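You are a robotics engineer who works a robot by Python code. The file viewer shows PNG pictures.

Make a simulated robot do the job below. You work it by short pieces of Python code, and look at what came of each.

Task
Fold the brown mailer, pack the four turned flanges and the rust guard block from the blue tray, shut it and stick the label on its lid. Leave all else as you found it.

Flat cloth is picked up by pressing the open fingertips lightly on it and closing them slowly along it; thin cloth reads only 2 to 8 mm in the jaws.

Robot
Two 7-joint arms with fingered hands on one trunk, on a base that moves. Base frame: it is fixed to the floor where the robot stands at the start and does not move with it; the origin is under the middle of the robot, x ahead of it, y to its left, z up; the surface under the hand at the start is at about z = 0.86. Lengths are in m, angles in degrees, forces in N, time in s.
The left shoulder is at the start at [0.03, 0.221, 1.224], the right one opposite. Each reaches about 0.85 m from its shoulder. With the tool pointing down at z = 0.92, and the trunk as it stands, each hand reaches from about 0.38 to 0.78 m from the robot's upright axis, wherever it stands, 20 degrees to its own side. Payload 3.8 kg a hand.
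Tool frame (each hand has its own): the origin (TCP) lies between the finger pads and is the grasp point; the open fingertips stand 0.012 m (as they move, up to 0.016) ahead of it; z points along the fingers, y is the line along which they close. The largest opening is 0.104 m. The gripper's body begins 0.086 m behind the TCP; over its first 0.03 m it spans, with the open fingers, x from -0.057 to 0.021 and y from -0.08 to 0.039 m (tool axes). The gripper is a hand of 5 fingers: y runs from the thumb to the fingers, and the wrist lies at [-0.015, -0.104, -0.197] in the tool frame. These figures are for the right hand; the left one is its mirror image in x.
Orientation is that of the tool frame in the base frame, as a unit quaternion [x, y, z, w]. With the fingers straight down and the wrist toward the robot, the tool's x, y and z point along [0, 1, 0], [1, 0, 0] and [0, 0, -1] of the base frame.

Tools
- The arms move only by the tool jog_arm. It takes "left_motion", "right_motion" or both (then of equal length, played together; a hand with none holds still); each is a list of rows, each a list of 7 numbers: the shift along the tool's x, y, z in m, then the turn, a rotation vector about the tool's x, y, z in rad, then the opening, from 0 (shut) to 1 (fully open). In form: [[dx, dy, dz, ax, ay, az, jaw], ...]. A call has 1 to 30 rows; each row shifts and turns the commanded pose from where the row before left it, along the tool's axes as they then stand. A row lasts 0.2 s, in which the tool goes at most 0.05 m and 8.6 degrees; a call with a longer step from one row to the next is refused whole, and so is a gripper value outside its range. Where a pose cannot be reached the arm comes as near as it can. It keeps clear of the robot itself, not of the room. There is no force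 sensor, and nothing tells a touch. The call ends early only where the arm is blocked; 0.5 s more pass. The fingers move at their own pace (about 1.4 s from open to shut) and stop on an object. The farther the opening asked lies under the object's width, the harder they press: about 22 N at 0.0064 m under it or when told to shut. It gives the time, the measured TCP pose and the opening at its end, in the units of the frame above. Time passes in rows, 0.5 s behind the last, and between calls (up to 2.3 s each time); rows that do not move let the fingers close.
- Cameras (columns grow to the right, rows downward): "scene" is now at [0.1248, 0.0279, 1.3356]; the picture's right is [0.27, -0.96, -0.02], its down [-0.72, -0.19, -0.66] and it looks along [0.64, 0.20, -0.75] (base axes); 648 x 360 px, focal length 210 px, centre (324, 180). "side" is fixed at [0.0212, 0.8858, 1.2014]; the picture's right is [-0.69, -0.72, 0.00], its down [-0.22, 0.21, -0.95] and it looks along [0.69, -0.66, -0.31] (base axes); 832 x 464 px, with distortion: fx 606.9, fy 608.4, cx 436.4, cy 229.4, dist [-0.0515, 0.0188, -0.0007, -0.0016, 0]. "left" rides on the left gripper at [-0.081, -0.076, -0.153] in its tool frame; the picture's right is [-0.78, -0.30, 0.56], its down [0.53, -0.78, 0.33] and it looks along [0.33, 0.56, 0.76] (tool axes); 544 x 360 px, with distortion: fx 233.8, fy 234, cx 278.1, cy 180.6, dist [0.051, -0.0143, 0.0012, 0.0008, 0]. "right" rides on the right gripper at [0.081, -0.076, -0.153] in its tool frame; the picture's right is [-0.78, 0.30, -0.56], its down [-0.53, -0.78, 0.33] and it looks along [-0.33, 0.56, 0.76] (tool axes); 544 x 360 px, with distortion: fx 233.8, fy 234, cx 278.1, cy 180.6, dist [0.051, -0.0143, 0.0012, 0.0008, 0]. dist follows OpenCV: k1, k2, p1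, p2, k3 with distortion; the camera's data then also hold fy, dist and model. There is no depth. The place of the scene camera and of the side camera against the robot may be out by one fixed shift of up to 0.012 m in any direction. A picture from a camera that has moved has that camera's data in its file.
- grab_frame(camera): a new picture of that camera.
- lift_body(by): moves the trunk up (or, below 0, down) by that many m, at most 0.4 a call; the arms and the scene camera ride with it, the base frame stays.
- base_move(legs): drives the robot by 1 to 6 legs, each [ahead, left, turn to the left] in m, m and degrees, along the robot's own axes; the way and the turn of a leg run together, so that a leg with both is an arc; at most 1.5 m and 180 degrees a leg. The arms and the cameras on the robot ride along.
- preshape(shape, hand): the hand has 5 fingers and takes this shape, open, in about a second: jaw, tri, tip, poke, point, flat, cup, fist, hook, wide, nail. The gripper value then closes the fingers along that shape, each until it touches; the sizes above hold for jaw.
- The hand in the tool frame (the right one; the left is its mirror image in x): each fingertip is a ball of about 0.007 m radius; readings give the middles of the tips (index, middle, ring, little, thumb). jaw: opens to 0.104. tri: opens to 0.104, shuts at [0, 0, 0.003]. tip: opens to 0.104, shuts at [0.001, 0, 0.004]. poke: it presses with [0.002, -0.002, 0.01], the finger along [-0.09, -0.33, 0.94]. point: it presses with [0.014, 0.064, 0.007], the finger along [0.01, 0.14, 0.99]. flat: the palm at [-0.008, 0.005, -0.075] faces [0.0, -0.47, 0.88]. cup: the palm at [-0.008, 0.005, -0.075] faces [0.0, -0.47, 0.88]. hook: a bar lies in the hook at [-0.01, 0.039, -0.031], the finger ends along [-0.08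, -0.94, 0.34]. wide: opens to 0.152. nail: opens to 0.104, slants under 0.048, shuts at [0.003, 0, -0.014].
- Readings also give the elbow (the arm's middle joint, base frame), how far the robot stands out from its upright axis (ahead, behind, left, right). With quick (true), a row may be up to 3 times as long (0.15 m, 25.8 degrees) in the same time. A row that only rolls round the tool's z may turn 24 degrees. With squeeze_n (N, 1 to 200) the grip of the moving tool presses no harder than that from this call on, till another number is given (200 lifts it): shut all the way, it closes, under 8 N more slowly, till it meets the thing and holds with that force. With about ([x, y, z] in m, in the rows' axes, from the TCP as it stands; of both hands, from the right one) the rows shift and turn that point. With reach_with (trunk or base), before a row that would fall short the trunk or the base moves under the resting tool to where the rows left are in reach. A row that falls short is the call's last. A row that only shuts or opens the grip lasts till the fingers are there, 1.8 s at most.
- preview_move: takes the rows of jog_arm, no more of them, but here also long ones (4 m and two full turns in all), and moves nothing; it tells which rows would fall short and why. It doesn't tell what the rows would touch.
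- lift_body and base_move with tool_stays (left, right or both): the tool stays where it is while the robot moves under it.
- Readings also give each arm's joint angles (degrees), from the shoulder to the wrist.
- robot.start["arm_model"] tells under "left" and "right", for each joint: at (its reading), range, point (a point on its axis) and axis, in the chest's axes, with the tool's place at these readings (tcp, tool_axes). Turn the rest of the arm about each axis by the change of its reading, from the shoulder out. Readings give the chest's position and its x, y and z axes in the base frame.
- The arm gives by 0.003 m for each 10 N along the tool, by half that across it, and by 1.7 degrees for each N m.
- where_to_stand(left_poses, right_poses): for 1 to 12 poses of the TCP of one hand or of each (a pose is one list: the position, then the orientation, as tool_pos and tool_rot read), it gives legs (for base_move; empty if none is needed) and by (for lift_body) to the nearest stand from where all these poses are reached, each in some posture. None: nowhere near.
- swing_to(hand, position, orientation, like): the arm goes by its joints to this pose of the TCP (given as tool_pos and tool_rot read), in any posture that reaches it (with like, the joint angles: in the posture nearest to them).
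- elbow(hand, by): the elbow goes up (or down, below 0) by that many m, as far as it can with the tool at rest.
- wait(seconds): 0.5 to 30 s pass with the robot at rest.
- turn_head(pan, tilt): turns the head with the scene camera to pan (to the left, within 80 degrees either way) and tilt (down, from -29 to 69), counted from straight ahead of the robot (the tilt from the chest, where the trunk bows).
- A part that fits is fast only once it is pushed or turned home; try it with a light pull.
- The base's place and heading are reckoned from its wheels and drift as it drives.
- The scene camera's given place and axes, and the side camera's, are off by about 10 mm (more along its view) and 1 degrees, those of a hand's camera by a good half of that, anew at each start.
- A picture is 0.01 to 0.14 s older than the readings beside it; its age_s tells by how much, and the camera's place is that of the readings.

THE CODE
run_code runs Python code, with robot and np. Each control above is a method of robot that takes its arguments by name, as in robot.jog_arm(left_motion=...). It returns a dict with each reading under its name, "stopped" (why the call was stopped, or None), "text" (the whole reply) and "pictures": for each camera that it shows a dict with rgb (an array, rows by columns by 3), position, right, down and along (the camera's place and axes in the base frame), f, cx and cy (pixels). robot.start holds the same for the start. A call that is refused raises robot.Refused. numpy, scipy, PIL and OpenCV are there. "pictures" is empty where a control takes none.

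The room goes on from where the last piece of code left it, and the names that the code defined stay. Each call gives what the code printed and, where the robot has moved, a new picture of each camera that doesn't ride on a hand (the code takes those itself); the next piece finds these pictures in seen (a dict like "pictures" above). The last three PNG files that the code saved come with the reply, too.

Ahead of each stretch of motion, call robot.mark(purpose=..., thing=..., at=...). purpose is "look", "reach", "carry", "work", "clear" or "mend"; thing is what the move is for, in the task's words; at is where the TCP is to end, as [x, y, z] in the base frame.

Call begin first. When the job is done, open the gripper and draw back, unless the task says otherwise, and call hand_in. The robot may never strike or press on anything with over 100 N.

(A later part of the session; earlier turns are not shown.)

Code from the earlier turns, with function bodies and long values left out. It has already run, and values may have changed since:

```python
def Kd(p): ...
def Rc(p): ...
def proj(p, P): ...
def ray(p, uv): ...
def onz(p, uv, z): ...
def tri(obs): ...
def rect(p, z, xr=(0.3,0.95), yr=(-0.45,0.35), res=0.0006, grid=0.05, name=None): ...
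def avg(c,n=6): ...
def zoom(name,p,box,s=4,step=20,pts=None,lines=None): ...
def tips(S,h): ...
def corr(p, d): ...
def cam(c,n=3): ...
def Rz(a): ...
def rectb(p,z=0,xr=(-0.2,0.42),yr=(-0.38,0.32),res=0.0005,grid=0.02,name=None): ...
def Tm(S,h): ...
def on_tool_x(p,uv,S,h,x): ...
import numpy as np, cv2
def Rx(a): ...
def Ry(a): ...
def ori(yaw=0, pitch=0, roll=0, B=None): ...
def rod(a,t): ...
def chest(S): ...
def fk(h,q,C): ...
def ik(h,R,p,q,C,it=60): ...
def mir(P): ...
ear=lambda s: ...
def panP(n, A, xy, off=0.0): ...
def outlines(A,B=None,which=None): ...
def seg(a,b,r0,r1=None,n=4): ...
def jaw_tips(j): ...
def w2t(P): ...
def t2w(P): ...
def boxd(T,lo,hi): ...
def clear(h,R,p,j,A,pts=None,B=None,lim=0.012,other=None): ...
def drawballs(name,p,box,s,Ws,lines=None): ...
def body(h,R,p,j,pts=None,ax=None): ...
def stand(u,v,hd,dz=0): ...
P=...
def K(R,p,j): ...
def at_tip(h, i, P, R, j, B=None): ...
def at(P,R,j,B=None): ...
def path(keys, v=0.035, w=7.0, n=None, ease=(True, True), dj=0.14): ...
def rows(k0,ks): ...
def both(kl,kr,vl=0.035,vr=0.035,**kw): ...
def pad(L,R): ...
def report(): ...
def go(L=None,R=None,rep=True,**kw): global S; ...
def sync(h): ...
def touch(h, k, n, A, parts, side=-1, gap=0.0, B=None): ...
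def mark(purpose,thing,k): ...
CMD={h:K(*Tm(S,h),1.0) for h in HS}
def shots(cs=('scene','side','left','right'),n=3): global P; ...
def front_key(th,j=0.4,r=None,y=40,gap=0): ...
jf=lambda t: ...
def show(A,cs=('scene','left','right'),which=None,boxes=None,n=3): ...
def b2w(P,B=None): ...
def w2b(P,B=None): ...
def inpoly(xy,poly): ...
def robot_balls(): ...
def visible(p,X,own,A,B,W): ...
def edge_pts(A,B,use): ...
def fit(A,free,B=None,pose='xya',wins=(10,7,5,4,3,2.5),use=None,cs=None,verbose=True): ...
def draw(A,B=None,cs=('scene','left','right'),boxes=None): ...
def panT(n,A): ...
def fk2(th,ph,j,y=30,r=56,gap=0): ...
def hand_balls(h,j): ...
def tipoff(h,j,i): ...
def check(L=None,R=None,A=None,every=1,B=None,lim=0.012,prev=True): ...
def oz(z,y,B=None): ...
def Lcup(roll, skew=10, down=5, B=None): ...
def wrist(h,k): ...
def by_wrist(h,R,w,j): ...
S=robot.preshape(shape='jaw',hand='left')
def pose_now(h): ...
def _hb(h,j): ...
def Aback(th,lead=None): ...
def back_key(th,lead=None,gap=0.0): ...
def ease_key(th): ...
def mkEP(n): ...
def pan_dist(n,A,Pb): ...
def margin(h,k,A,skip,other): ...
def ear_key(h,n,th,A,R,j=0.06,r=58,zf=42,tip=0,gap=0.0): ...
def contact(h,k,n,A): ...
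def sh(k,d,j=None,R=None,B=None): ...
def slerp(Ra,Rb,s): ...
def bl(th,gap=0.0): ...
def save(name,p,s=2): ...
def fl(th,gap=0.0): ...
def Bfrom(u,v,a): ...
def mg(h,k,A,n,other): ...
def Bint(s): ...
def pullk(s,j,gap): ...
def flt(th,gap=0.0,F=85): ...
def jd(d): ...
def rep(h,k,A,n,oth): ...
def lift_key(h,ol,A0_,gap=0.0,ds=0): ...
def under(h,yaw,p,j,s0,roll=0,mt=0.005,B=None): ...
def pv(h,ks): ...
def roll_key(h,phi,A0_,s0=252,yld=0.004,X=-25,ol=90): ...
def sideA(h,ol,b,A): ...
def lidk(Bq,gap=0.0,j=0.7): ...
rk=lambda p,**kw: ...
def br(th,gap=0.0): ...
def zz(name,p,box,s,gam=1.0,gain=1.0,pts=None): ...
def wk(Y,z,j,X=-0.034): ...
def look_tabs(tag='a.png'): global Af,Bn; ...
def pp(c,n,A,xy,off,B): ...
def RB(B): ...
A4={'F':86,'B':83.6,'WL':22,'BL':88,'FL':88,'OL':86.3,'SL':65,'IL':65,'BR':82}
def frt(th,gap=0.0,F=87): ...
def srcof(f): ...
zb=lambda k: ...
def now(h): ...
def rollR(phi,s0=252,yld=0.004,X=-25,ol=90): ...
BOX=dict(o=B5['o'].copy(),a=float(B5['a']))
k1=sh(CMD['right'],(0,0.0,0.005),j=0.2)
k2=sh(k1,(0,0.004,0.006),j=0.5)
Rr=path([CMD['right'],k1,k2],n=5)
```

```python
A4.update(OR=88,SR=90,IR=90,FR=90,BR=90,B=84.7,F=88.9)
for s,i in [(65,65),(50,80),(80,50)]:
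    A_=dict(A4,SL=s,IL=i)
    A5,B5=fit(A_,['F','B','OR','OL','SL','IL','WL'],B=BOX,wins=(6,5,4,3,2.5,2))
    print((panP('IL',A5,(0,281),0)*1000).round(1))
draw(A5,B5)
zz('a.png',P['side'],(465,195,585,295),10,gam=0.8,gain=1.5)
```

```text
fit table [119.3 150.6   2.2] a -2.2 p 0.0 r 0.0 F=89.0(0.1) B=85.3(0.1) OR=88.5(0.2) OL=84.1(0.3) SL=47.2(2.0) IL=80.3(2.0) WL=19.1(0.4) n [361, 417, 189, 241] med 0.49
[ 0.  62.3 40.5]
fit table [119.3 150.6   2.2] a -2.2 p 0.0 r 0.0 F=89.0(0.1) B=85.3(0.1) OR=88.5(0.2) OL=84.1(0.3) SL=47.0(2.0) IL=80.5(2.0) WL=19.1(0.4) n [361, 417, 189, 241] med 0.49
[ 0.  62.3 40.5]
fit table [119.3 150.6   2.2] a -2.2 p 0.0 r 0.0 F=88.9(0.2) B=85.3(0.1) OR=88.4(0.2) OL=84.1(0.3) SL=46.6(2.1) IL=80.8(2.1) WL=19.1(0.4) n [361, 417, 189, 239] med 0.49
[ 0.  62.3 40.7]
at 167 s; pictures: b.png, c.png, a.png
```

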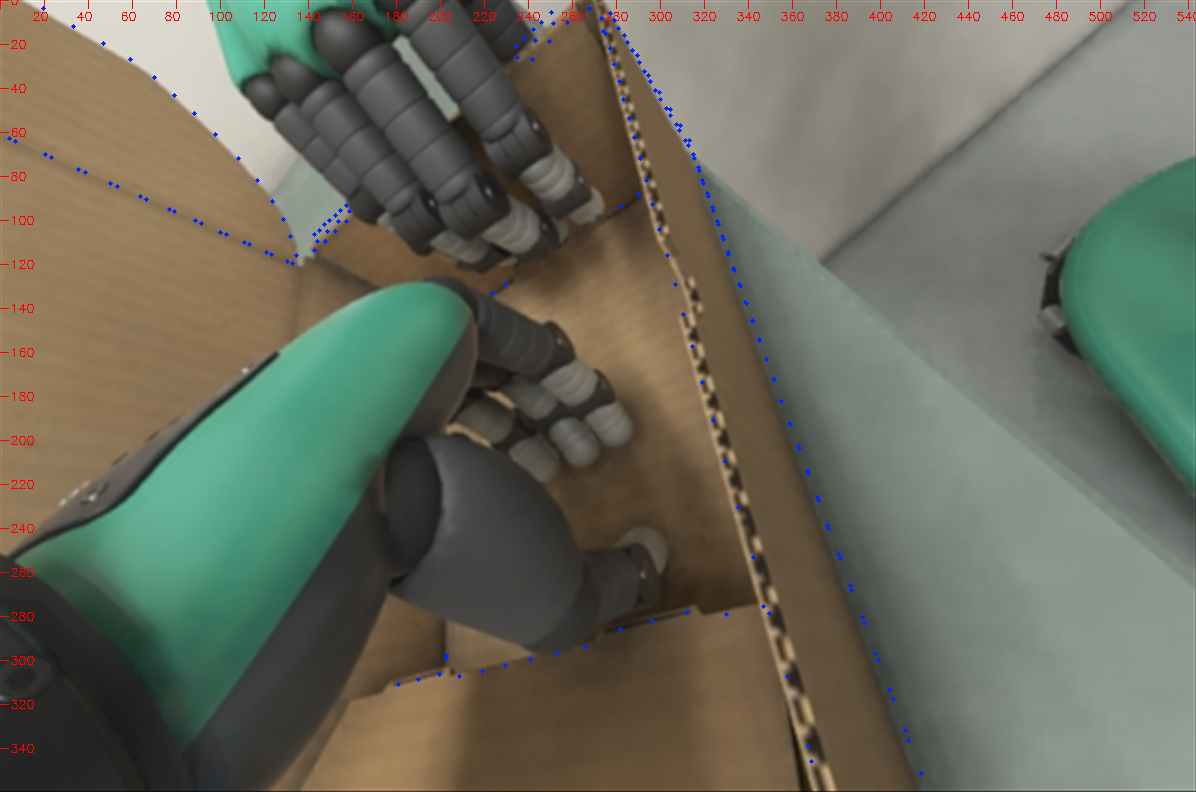

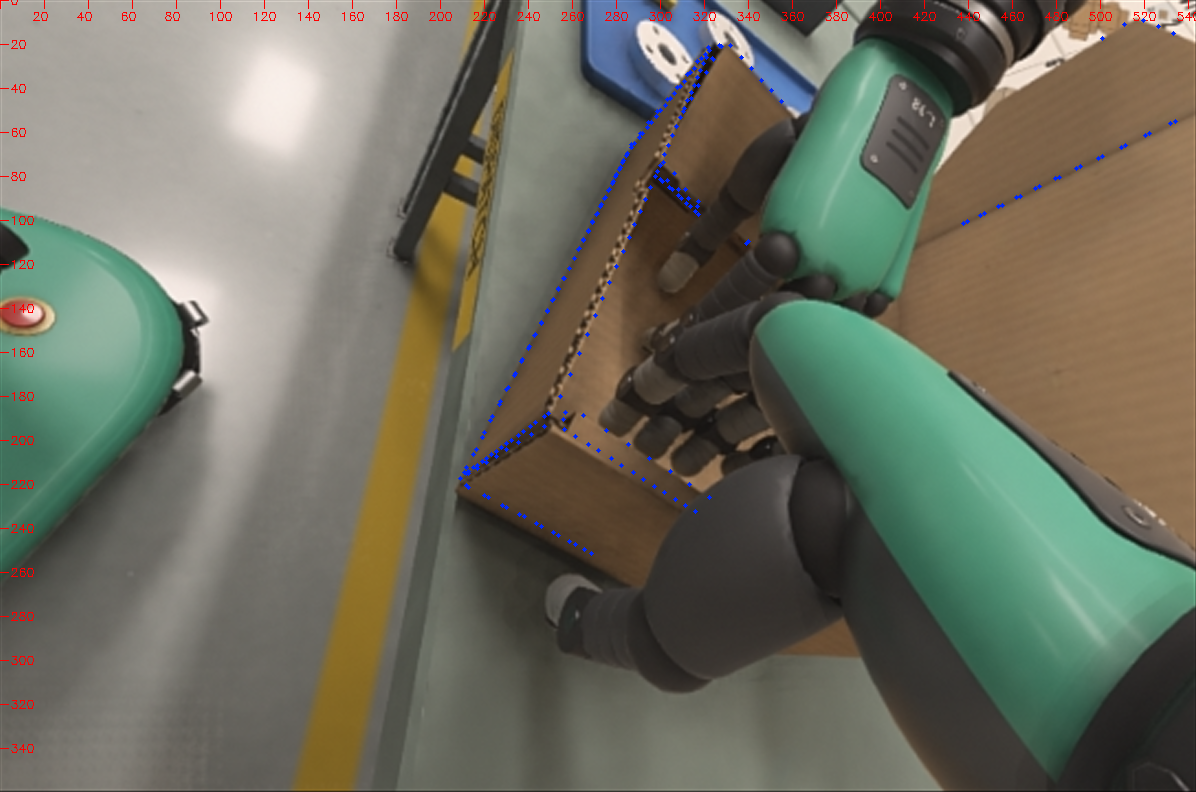

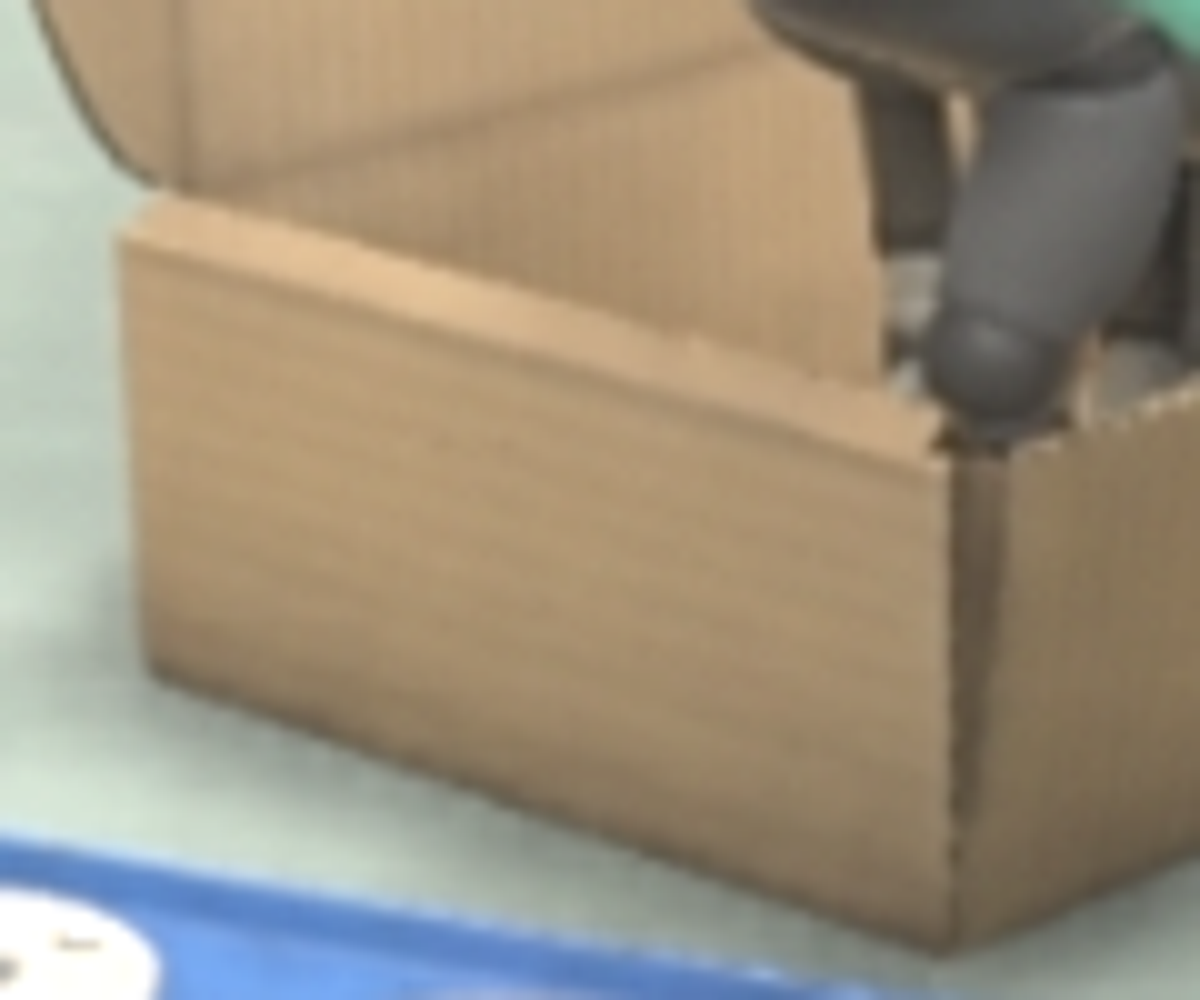

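```python
BOX=dict(o=B5['o'].copy(),a=float(B5['a'])); A4={k:float(v) for k,v in A5.items()}
XL=0.003
def rollL(phi,s0=252,yld=0.004,gap=0.0):
    h='left'; n='IL'; t=(phi-211)/59
    A=dict(A4,OL=84+6*min(1,3*t),BL=90,FL=90); A['SL']=47+27*t; A['IL']=phi-A['OL']-A['SL']; p=np.interp(phi,[210,240,270],[16,9,6])
    Pf=panP(n,A,(XL*1000+11,s0),-0.0082-gap)
    d=(0.123+0.0022+0.006-yld-Pf[1])/np.cos(np.radians(p))
    k=at_tip(h,1,Pf,ori(-90,p),jd(d))
    return sh(k,(-0.001,0.0015,-0.002)),A
kpl=at((XL-0.001,0.1205,0.031),ori(-90,6),0.0)
LK=[CMD['left'],at((-0.020,0.016,0.048),ori(-82,2),0.38),at((-0.010,0.034,0.098),ori(-87,8),0.5),at((0.0,0.100,0.108),ori(-90,14),0.62),rollL(212,yld=-0.012,gap=0.012)[0],rollL(215,yld=-0.002)[0],rollL(230)[0],rollL(245)[0],rollL(258)[0],kpl]
for k in LK[1:4]: print((w2b(k[1])*1000).round(0),clear('left',*k,A4,None,None,0.015))
print(clear('left',*LK[4],A4,None,None,0.015))
for p in (215,230,245,258,270): k,A=rollL(p); rep('left',k,A,'IL',None)
AC=dict(A4,OL=90,SL=74,IL=106,BL=90,FL=90)
WLp=body('left',kpl[0],kpl[1],0.09)[0]; WLq=body('left',ori(-90,-6),kpl[1],0.09)[0]
print('pinch',clear('left',ori(-90,-6),kpl[1],0.09,AC,None,None,0.015))
q=np.array(S['right_joint angles'],float)
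for yaw in (20,35,50,65):
  for p in (5,12):
    k=at_tip('right',0,(-0.060,0.116,0.085),ori(yaw,p),0.3)
    qq,e,er,pts=ik('right',k[0],k[1],q,chest(S),80)
    print(yaw,p,qq.round(0),round(e*1000),clear('right',*k,AC,pts,None,0.012,np.r_[WLp,WLq]),pv('right',[at((-0.04,-0.1,0.11),ori(85,0),0.4),k]))
```

```text
[-20.  16.  48.] IL/thumb_tip 11
[-10.  34.  98.] 
[  0. 100. 108.] OL/thumb_tip 14, SL/thumb_tip 11, IL/thumb_tip 11
FL/thumb_tip 14, BL/thumb_tip 13, WL/palm 14, OL/thumb_tip 7, SL/thumb 10, IL/middle_tip 9
[  2. 107.  56.] j0.30 ('middle_tip', array([ 13., 252.])) FL/thumb_tip 2, BL/thumb_tip 1, OL/thumb_tip -7, SL/thumb 2, IL/middle_tip -2
[  2. 106.  46.] j0.30 ('middle_tip', array([ 13., 253.])) FL/thumb_tip 2, BL/thumb_tip 1, OL/thumb_tip -4, SL/thumb 9, IL/middle_tip -2
[  2. 110.  39.] j0.22 ('index_tip', array([ -4., 253.])) FL/thumb_tip 2, BL/thumb_tip 1, OL/thumb_tip -3, IL/index_tip -2
[  2. 115.  34.] j0.13 ('index_tip', array([ -4., 253.])) FL/thumb_tip 2, BL/thumb_tip 0, OL/thumb_tip -3, IL/index_tip -2
[  2. 119.  32.] j0.04 ('index_tip', array([ -4., 254.])) FL/thumb_tip 2, BL/thumb_tip 0, OL/thumb_tip -3, SL/little 8, IL/index_tip -1
pinch FL/index_tip 3, BL/middle_tip 3, WL/wrist 15, OL/thumb_tip 1, SL/thumb 10, IL/index_tip -1
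20 5 [ 56.  -6. -67.  85.  13. -83.  53.] 0 FL/index_tip 7, OL/index_tip 4, SL/index_tip 0, IL/index_tip 0, OTHER/ring 8 right hand would fall short: row 2 (row 2: the arm would meet the other arm; short by 0.062 m and 19.0 degrees; the last pose is in reach with the tru
20 12 [ 48.  -5. -65.  89.   1. -80.  53.] 0 F/thumb_tip 10, FL/index_tip 7, OL/index_tip 4, SL/index_tip 0, IL/index_tip 0, OTHER/ring 13 right hand would fall short: row 2 (row 2: the arm would meet the other arm; short by 0.053 m and 16.0 degrees; the last pose is in reach with the tru
35 5 [ 56.  -1. -65.  87.  22. -75.  38.] 0 F/thumb_tip 6, FL/index_tip 7, OL/index_tip 4, SL/index_tip 0, IL/index_tip 0, OTHER/ring 3 right hand would fall short: row 2 (row 2: the arm would meet the other arm; short by 0.059 m and 15.0 degrees; the last pose is in reach with the tru
35 12 [ 49.   1. -62.  92.  13. -71.  38.] 0 F/thumb_tip 4, FL/index_tip 7, OL/index_tip 4, SL/index_tip 0, IL/index_tip 0, OTHER/ring 7 right hand would fall short: row 2 (row 2: the arm would meet the other arm; short by 0.055 m and 15.0 degrees; the last pose is in reach with the tru
50 5 [ 57.   2. -63.  85.  35. -67.  20.] 0 F/thumb_tip -1, FL/index_tip 7, OL/index_tip 4, SL/index_tip 0, IL/index_tip 0, OTHER/little -3 right hand would fall short: row 2 (row 2: the arm would meet the other arm; short by 0.064 m and 11.0 degrees; the last pose is in reach with the tru
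50 12 [ 51.   4. -60.  90.  29. -62.  20.] 0 F/thumb_tip -5, FL/index_tip 7, OL/index_tip 4, SL/index_tip 0, IL/index_tip 0, OTHER/little 1 right hand would fall short: row 2 (row 2: the arm would meet the other arm; short by 0.06 m and 11.0 degrees; the last pose is in reach with the trun
65 5 [ 59.   3. -61.  80.  50. -63.  -1.] 0 F/thumb_tip 1, FL/index_tip 7, OL/index_tip 4, SL/index_tip 0, IL/index_tip 0, OTHER/little -9 right hand would fall short: row 2 (row 2: the arm would meet the other arm; short by 0.069 m and 7.0 degrees; the last pose is in reach with the trun
65 12 [ 54.   6. -59.  84.  48. -57.  -2.] 0 F/thumb_tip -1, FL/index_tip 7, OL/index_tip 4, SL/index_tip 0, IL/index_tip 0, OTHER/little -8 right hand would fall short: row 2 (row 2: the arm would meet the other arm; short by 0.065 m and 8.0 degrees; the last pose is in reach with the trun
at 167 s; pictures: scene, side
```

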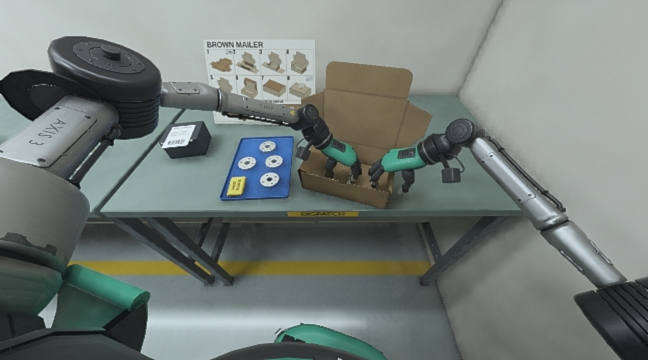

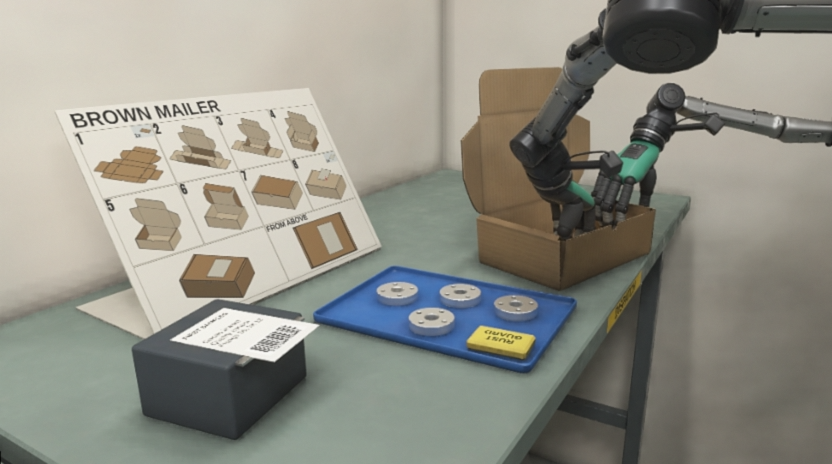

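```python
khr=at_tip('right',1,(-0.008,-0.006,0.007-0.0095),ori(80,0),0.35)
RKs=[CMD['right'],at((-0.035,-0.117,0.085),ori(89,0),0.48),at((-0.031,-0.095,0.102),ori(87,0),0.44),at((-0.027,-0.045,0.092),ori(83,0),0.38),sh(khr,(0,-0.002,0.04)),sh(khr,(0,0,0.013)),khr]
L1,R1=both(LK[:5],RKs,vl=[0.025,0.028,0.03,0.018],vr=[0.025,0.028,0.03,0.03,0.02,0.008])
print(len(L1))
check(L1,R1,A4,lim=0.012)
```

```text
11
0 l [-23.  17.  11.] j0.35 [  98.   34. -124.   77.  -37.   39.  108.]  table/middle_tip 3, base/middle_tip 0, IL/thumb 4
0 r [ -37. -117.   51.] j0.50 [ 54.  25. -49.  81.  79. -77. -49.]  
1 l [-22.  16.  30.] j0.36 [  99.   35. -122.   78.  -38.   42.  109.]  IL/thumb 8
1 r [ -36. -117.   72.] j0.49 [ 56.  25. -49.  82.  79. -79. -47.]  
2 l [-19.  16.  53.] j0.39 [ 100.   36. -120.   78.  -38.   45.  109.]  OTHER/middle 37
2 r [ -34. -112.   93.] j0.47 [ 58.  25. -48.  83.  79. -80. -44.]  OTHER/ring 37
3 l [-15.  23.  80.] j0.44 [ 100.   38. -116.   76.  -36.   50.  105.]  OTHER/middle 13
3 r [-30. -85. 102.] j0.43 [ 60.  21. -50.  81.  77. -79. -40.]  OTHER/ring 13
4 l [-10.  34.  98.] j0.50 [  98.   40. -112.   73.  -34.   56.  101.]  OTHER/middle -9
4 r [-28. -53.  96.] j0.39 [ 61.  17. -52.  78.  74. -76. -36.]  OTHER/ring -9
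5 l [ -5.  60. 104.] j0.56 [  96.   42. -108.   69.  -32.   62.   95.]  OTHER/index_tip 5
5 r [-25. -39.  80.] j0.37 [ 60.  15. -54.  77.  72. -73. -34.]  OTHER/middle 5
6 l [ -1.  92. 108.] j0.61 [  94.   43. -106.   63.  -30.   68.   90.]  SL/thumb_tip 8, IL/thumb_tip 8, OTHER/index_tip 35
6 r [-23. -32.  47.] j0.35 [ 58.  14. -55.  74.  70. -69. -35.]  OTHER/middle 35
7 l [  1. 103. 106.] j0.62 [  92.   43. -105.   60.  -29.   70.   88.]  SL/thumb_tip 12, IL/thumb_tip 12
7 r [-23. -29.  24.] j0.35 [ 57.  13. -56.  72.  69. -67. -37.]  
8 l [  1. 109.  94.] j0.60 [  90.   42. -104.   58.  -29.   71.   86.]  OL/thumb_tip 7, SL/thumb_tip 7, IL/thumb_tip 10
8 r [-23. -29.  10.] j0.35 [ 56.  13. -56.  70.  69. -65. -38.]  table/middle_tip 2, base/middle_tip -1
9 l [  2. 111.  76.] j0.56 [  88.   41. -103.   56.  -29.   71.   83.]  OL/thumb_tip 7, SL/thumb_tip 9
9 r [-23. -29.   3.] j0.35 [ 55.  13. -57.  69.  69. -65. -38.]  table/middle_tip -6, base/middle_tip -8
10 l [  2. 112.  65.] j0.52 [  86.   41. -102.   54.  -29.   71.   82.]  OL/thumb_tip 7, SL/thumb 10, IL/middle_tip 9
10 r [-23. -29.   1.] j0.35 [ 55.  13. -57.  69.  69. -64. -39.]  table/middle_tip -7, base/thumb_tip -9
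every row is in reach
at 167 s; pictures: scene, side
```

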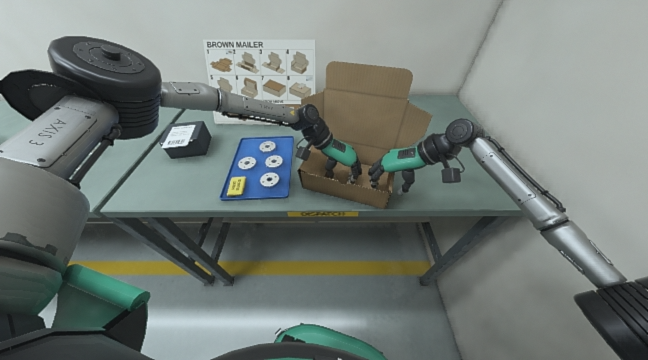

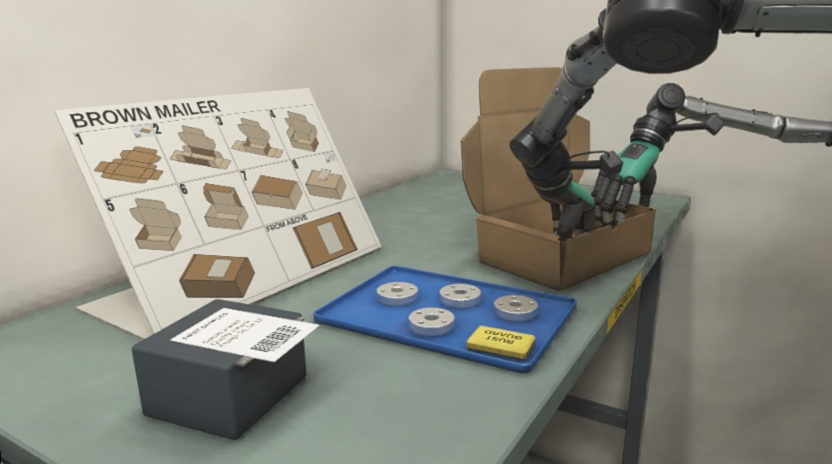

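```python
LK[2]=sh(LK[2],(0,0.004,0.003)); LK[3]=sh(LK[3],(0,0,0.006))
L1=path(LK[:6],v=[0.026,0.03,0.032,0.016,0.006],n=15)
R1=path(RKs,v=[0.009,0.02,0.028,0.028,0.018,0.007],n=15)
check(L1,R1,A4,lim=0.012)
```

```text
0 l [-23.  18.  10.] j0.35 [  98.   34. -124.   77.  -37.   39.  108.]  table/middle_tip 2, base/middle_tip -1, IL/thumb 3, OTHER/middle 39
0 r [ -37. -117.   42.] j0.50 [ 53.  25. -49.  80.  78. -76. -50.]  OTHER/ring 39
1 l [-22.  16.  27.] j0.36 [  99.   35. -122.   77.  -38.   41.  109.]  IL/thumb 8, OTHER/middle 34
1 r [ -37. -117.   48.] j0.50 [ 54.  25. -49.  81.  79. -76. -50.]  OTHER/ring 34
2 l [-20.  16.  48.] j0.38 [ 100.   36. -120.   78.  -38.   44.  109.]  IL/thumb_tip 11, OTHER/middle 30
2 r [ -36. -117.   57.] j0.50 [ 55.  25. -49.  81.  79. -77. -49.]  OTHER/ring 30
3 l [-17.  21.  72.] j0.42 [ 100.   38. -117.   77.  -37.   49.  107.]  OTHER/middle 35
3 r [ -36. -117.   66.] j0.49 [ 55.  25. -49.  82.  79. -78. -48.]  OTHER/ring 35
4 l [-12.  31.  94.] j0.47 [  99.   40. -113.   75.  -36.   54.  103.]  
4 r [ -36. -117.   76.] j0.49 [ 56.  25. -49.  82.  79. -79. -47.]  
5 l [ -8.  48. 105.] j0.53 [  98.   41. -110.   71.  -34.   59.   99.]  
5 r [ -35. -117.   87.] j0.48 [ 58.  25. -49.  83.  80. -79. -46.]  
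6 l [ -3.  78. 111.] j0.59 [  95.   43. -107.   66.  -31.   65.   93.]  
6 r [ -32. -100.  101.] j0.45 [ 60.  23. -50.  82.  79. -79. -42.]  
7 l [ -0.  99. 114.] j0.62 [  94.   43. -105.   62.  -30.   70.   89.]  
7 r [-29. -74. 100.] j0.41 [ 61.  20. -51.  80.  77. -77. -39.]  
8 l [  1. 105. 109.] j0.61 [  92.   43. -104.   60.  -30.   71.   88.]  
8 r [-27. -46.  93.] j0.38 [ 61.  16. -53.  78.  74. -75. -35.]  
9 l [  1. 108.  95.] j0.59 [  90.   43. -103.   58.  -30.   71.   86.]  OL/thumb_tip 7, SL/thumb_tip 7, IL/thumb_tip 10
9 r [-25. -36.  70.] j0.36 [ 60.  15. -55.  76.  72. -71. -34.]  
10 l [  2. 111.  78.] j0.57 [  88.   42. -102.   56.  -29.   71.   84.]  OL/thumb_tip 6, SL/thumb_tip 8
10 r [-23. -31.  40.] j0.35 [ 58.  14. -56.  73.  70. -68. -35.]  
11 l [  2. 112.  66.] j0.53 [  86.   41. -102.   54.  -30.   71.   83.]  OL/thumb_tip 7, SL/thumb 10, IL/middle_tip 10
11 r [-23. -29.  20.] j0.35 [ 57.  13. -57.  71.  70. -66. -37.]  table/middle_tip 12, base/middle_tip 10
12 l [  2. 111.  60.] j0.48 [  85.   41. -101.   54.  -30.   71.   82.]  FL/thumb_tip 11, BL/thumb_tip 11, OL/thumb_tip 5, SL/thumb 10, IL/middle_tip 3
12 r [-23. -29.   9.] j0.35 [ 56.  13. -57.  70.  70. -65. -38.]  table/middle_tip 0, base/middle_tip -2
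13 l [  2. 111.  56.] j0.41 [  85.   40. -101.   54.  -31.   71.   82.]  FL/thumb_tip 7, BL/thumb_tip 7, OL/thumb_tip 0, SL/thumb 7, IL/middle_tip -2
13 r [-23. -29.   3.] j0.35 [ 56.  13. -57.  69.  70. -64. -38.]  table/middle_tip -6, base/middle_tip -8
14 l [  2. 110.  55.] j0.36 [  84.   40. -100.   54.  -31.   71.   83.]  FL/thumb_tip 5, BL/thumb_tip 4, OL/thumb_tip -2, SL/thumb 5, IL/middle_tip -4
14 r [-23. -29.   1.] j0.35 [ 56.  13. -57.  69.  70. -64. -38.]  table/middle_tip -7, base/thumb_tip -9
every row is in reach
at 167 s; pictures: scene, side
```

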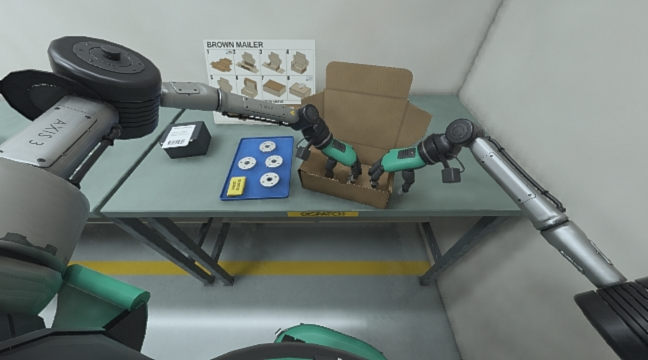

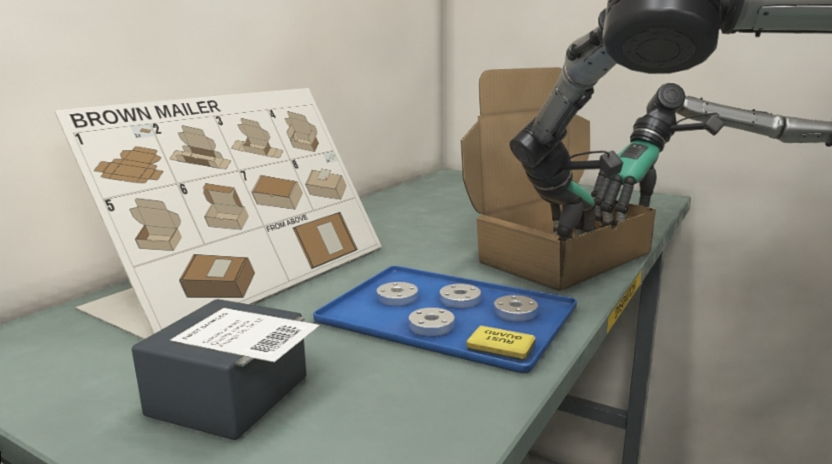

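```python
for i,d in zip(range(7,14),[0.002,0.003,0.003,0.003,0.003,0.002,0.001]): L1[i]=sh(L1[i],(0,d,0))
mark('reach','left side wall of the brown mailer',L1[-1])
go(L1,R1)
L2=path([CMD['left']]+LK[6:],v=0.006,dj=0.06,w=4)
L2+= [L2[-1]]*2
print(len(L2))
mark('work','left side wall of the brown mailer (pinch the tabs into their slots)',L2[-1])
go(L2,None)
print((w2b(tips(S,'left'))*1000).round(1))
shots()
A5,B5=fit(AC,['F','B','OR','OL','SL','IL','WL'],B=BOX,wins=(6,5,4,3,2.5,2))
draw(A5,B5)
uv=proj(P['right'],b2w([(-0.056,0.1165,0),(-0.028,0.1165,0),(0.028,0.1165,0)],B5)); print(uv)
c=uv[1].astype(int); zz('a.png',P['right'],(c[0]-60,max(0,c[1]-55),c[0]+60,c[1]+55),10,gam=0.7,gain=1.6)
```

```text
left box [  1.1 109.2  57.7] off cmd (box axes, mm) [-0.9 -0.5  2.6] 0.4 deg w 0.038 [90.4, 39.6, -112.1, 54.8, -21.7, 68.2, 79.2] elbow [-0.07  0.52  0.34]
right box [-21.1 -28.1  11.8] off cmd (box axes, mm) [ 2.1  0.8 10.4] 0.3 deg w 0.0368 [55.6, 11.9, -55.1, 69.4, 68.0, -66.3, -38.1] elbow [-0.25 -0.1   0.19]
t 170.6 stopped None chest [-0.0117, 0.0001, 1.2242] [0.0024, -0.0018, -0.0]
11
left box [  2.5 118.7  38.3] off cmd (box axes, mm) [ 0.5 -1.8  7.3] 0.3 deg w 0.0151 [92.8, 38.0, -116.2, 56.2, -27.8, 64.8, 83.0] elbow [-0.06  0.51  0.35]
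right box [-21.1 -28.6  11.4] off cmd (box axes, mm) [ 2.1  0.3 10. ] 0.4 deg w 0.0371 [55.4, 12.0, -55.1, 69.6, 67.9, -66.0, -38.3] elbow [-0.25 -0.1   0.2 ]
t 173.3 stopped None chest [-0.0121, -0.0007, 1.2264] [0.0024, -0.0019, -0.0]
[[ -3.3 107.5  36.9]
 [ 13.5 106.2  37.8]
 [ 29.4 106.1  39.3]
 [ 45.6 107.   51.4]
 [  3.  125.6  37.9]]
fit table [118.8 148.7   2.2] a -3.2 p 0.0 r 0.0 F=88.8(0.1) B=83.5(0.1) OR=86.7(0.5) OL=91.5(0.3) SL=70.3(2.6) IL=102.4(2.3) WL=25.1(2.3) n [379, 372, 268, 188] med 0.49
[[269.1356  86.2259]
 [290.1785 101.1563]
 [326.9107 126.9929]]
at 173 s; pictures: scene, side, b.png, c.png, a.png
```

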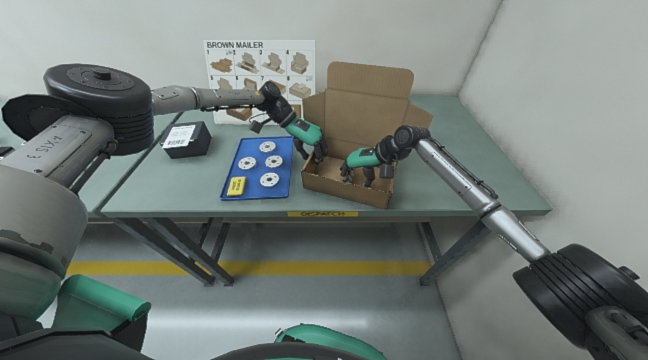

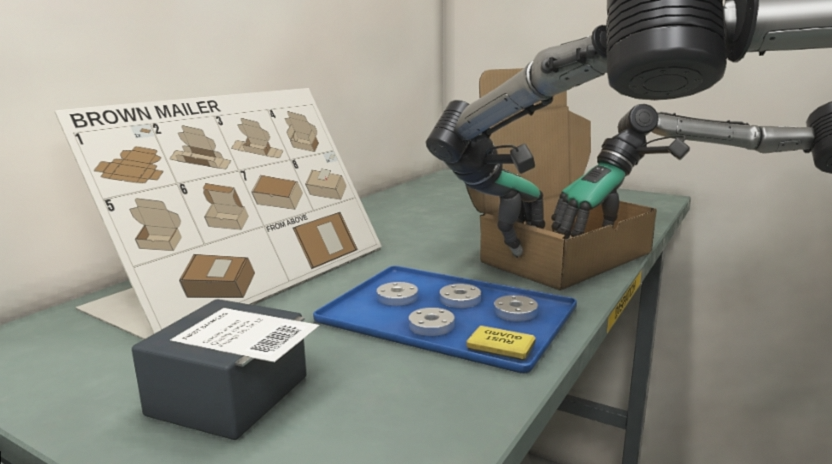

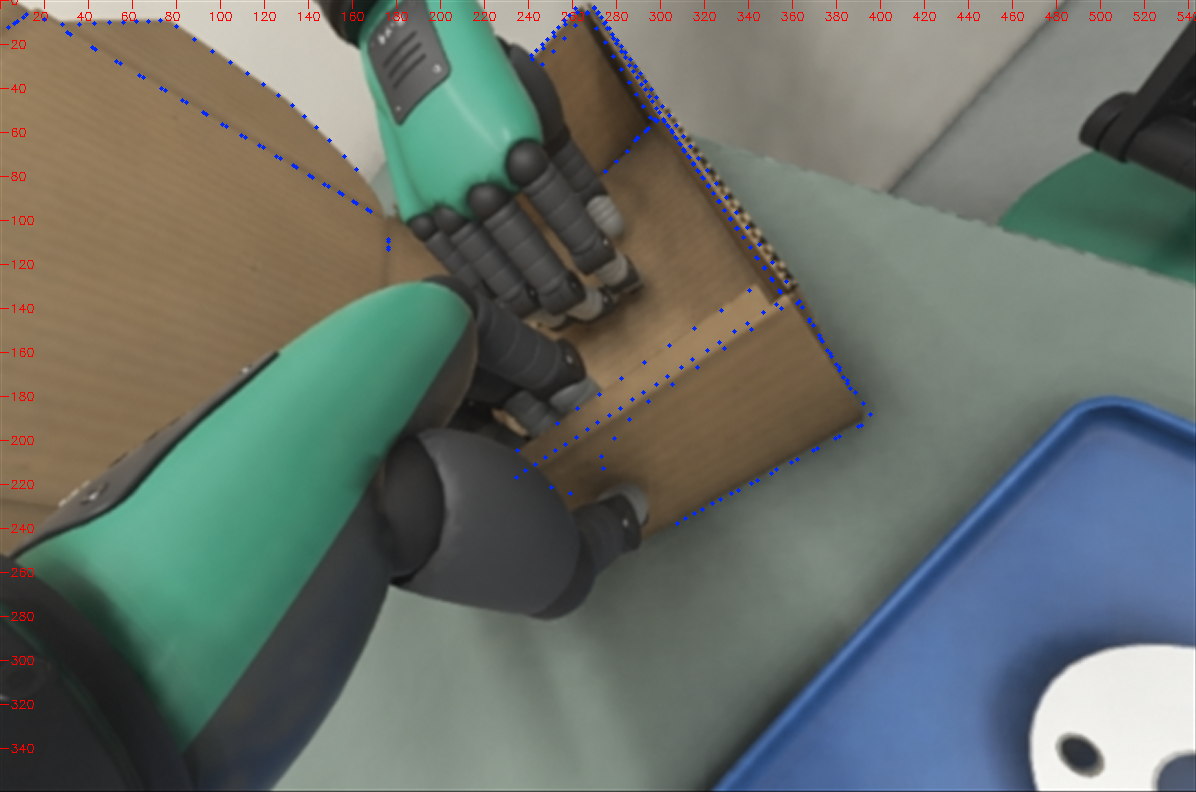

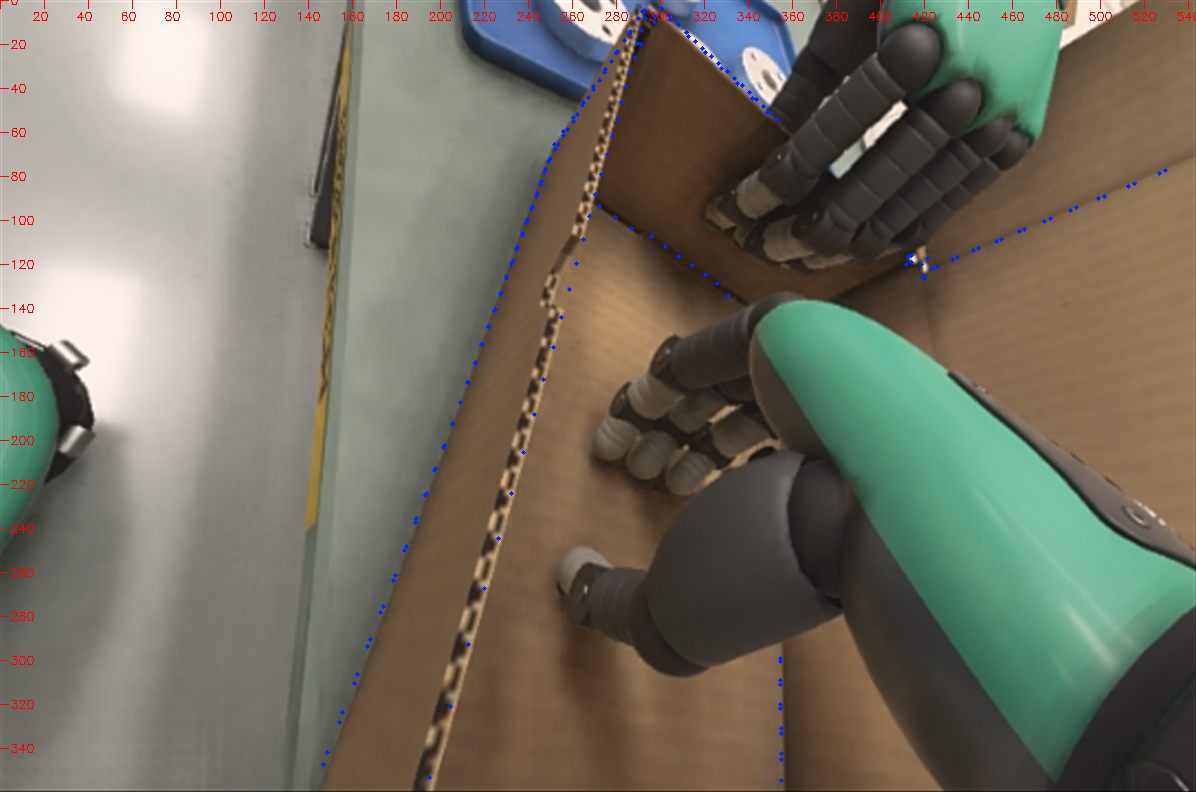

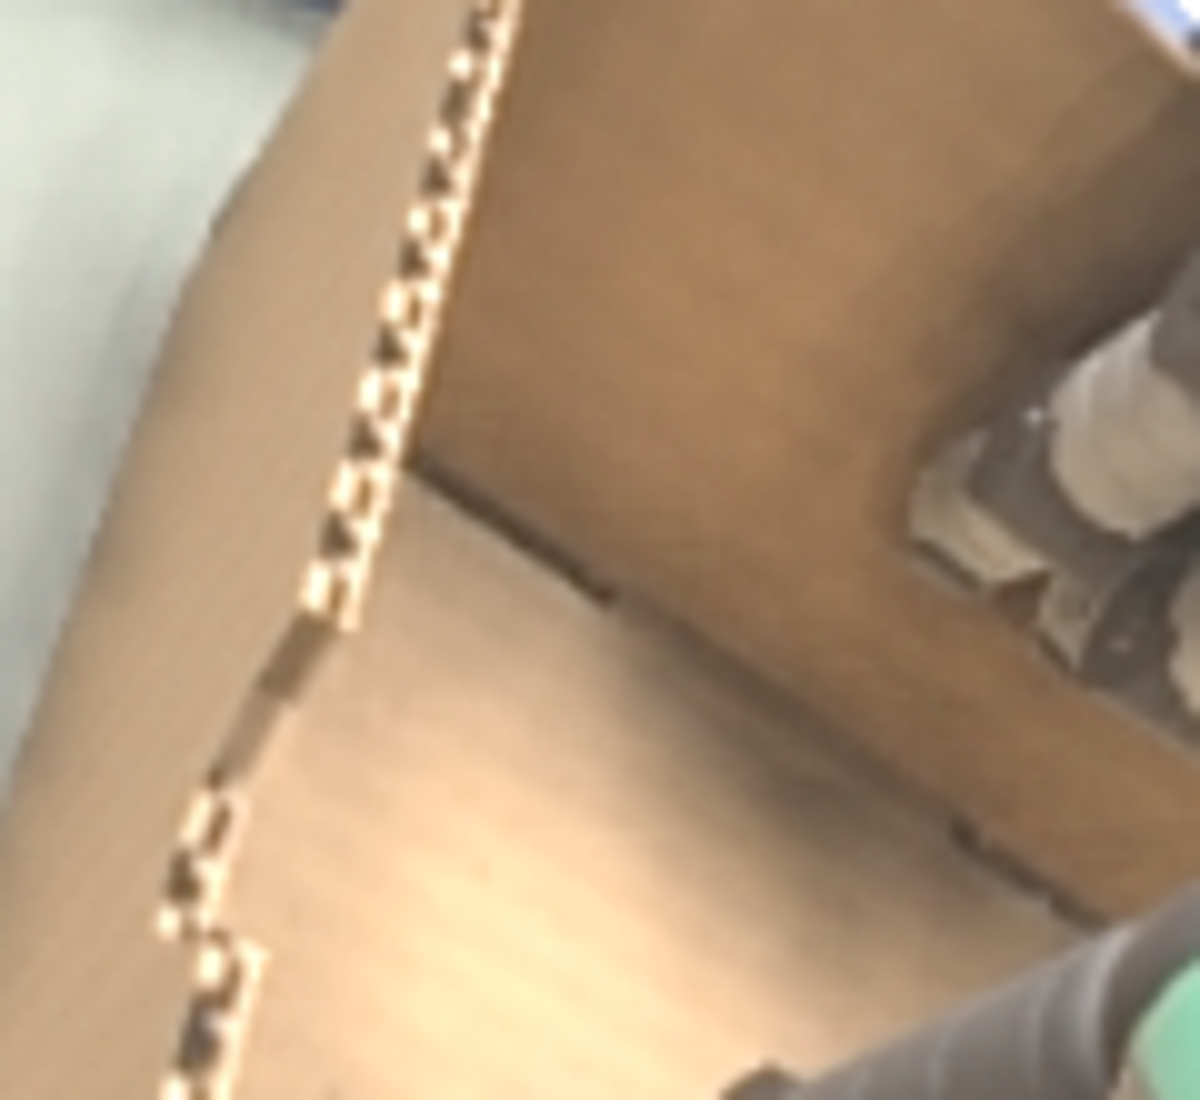

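```python
Pa=P; Ba=B5
k1=sh(CMD['left'],(0,0,-0.004),R=ori(-90,-6))
L2=path([CMD['left'],k1],n=6)+[k1]*2
mark('work','left side wall of the brown mailer (press the tabs home)',k1)
go(L2,None)
print((w2b(tips(S,'left'))*1000).round(1))
shots()
zz('a.png',Pa['right'],(260,75,350,145),13,gam=0.6,gain=1.8)
zz('b.png',P['right'],(260,75,350,145),13,gam=0.6,gain=1.8)
zz('c.png',P['left'],(290,90,400,200),10,gam=0.7,gain=1.5)
```

```text
left box [  2.7 117.1  38.7] off cmd (box axes, mm) [ 0.7 -3.4 11.7] 0.4 deg w 0.0141 [100.4, 34.5, -125.3, 61.7, -34.0, 59.4, 92.0] elbow [-0.06  0.49  0.37]
right box [-21.4 -29.9  11.2] off cmd (box axes, mm) [ 1.8 -1.   9.8] 0.4 deg w 0.0361 [55.3, 12.1, -55.0, 69.8, 68.0, -65.9, -38.3] elbow [-0.25 -0.1   0.2 ]
t 175.4 stopped None chest [-0.0132, -0.0006, 1.224] [0.0024, -0.0018, -0.0]
[[ -3.2 106.9  35.3]
 [ 13.3 105.8  36.7]
 [ 29.5 106.4  37.5]
 [ 45.4 104.   49.5]
 [  1.5 124.7  38.1]]
at 175 s; pictures: scene, side, a.png, b.png, c.png
```

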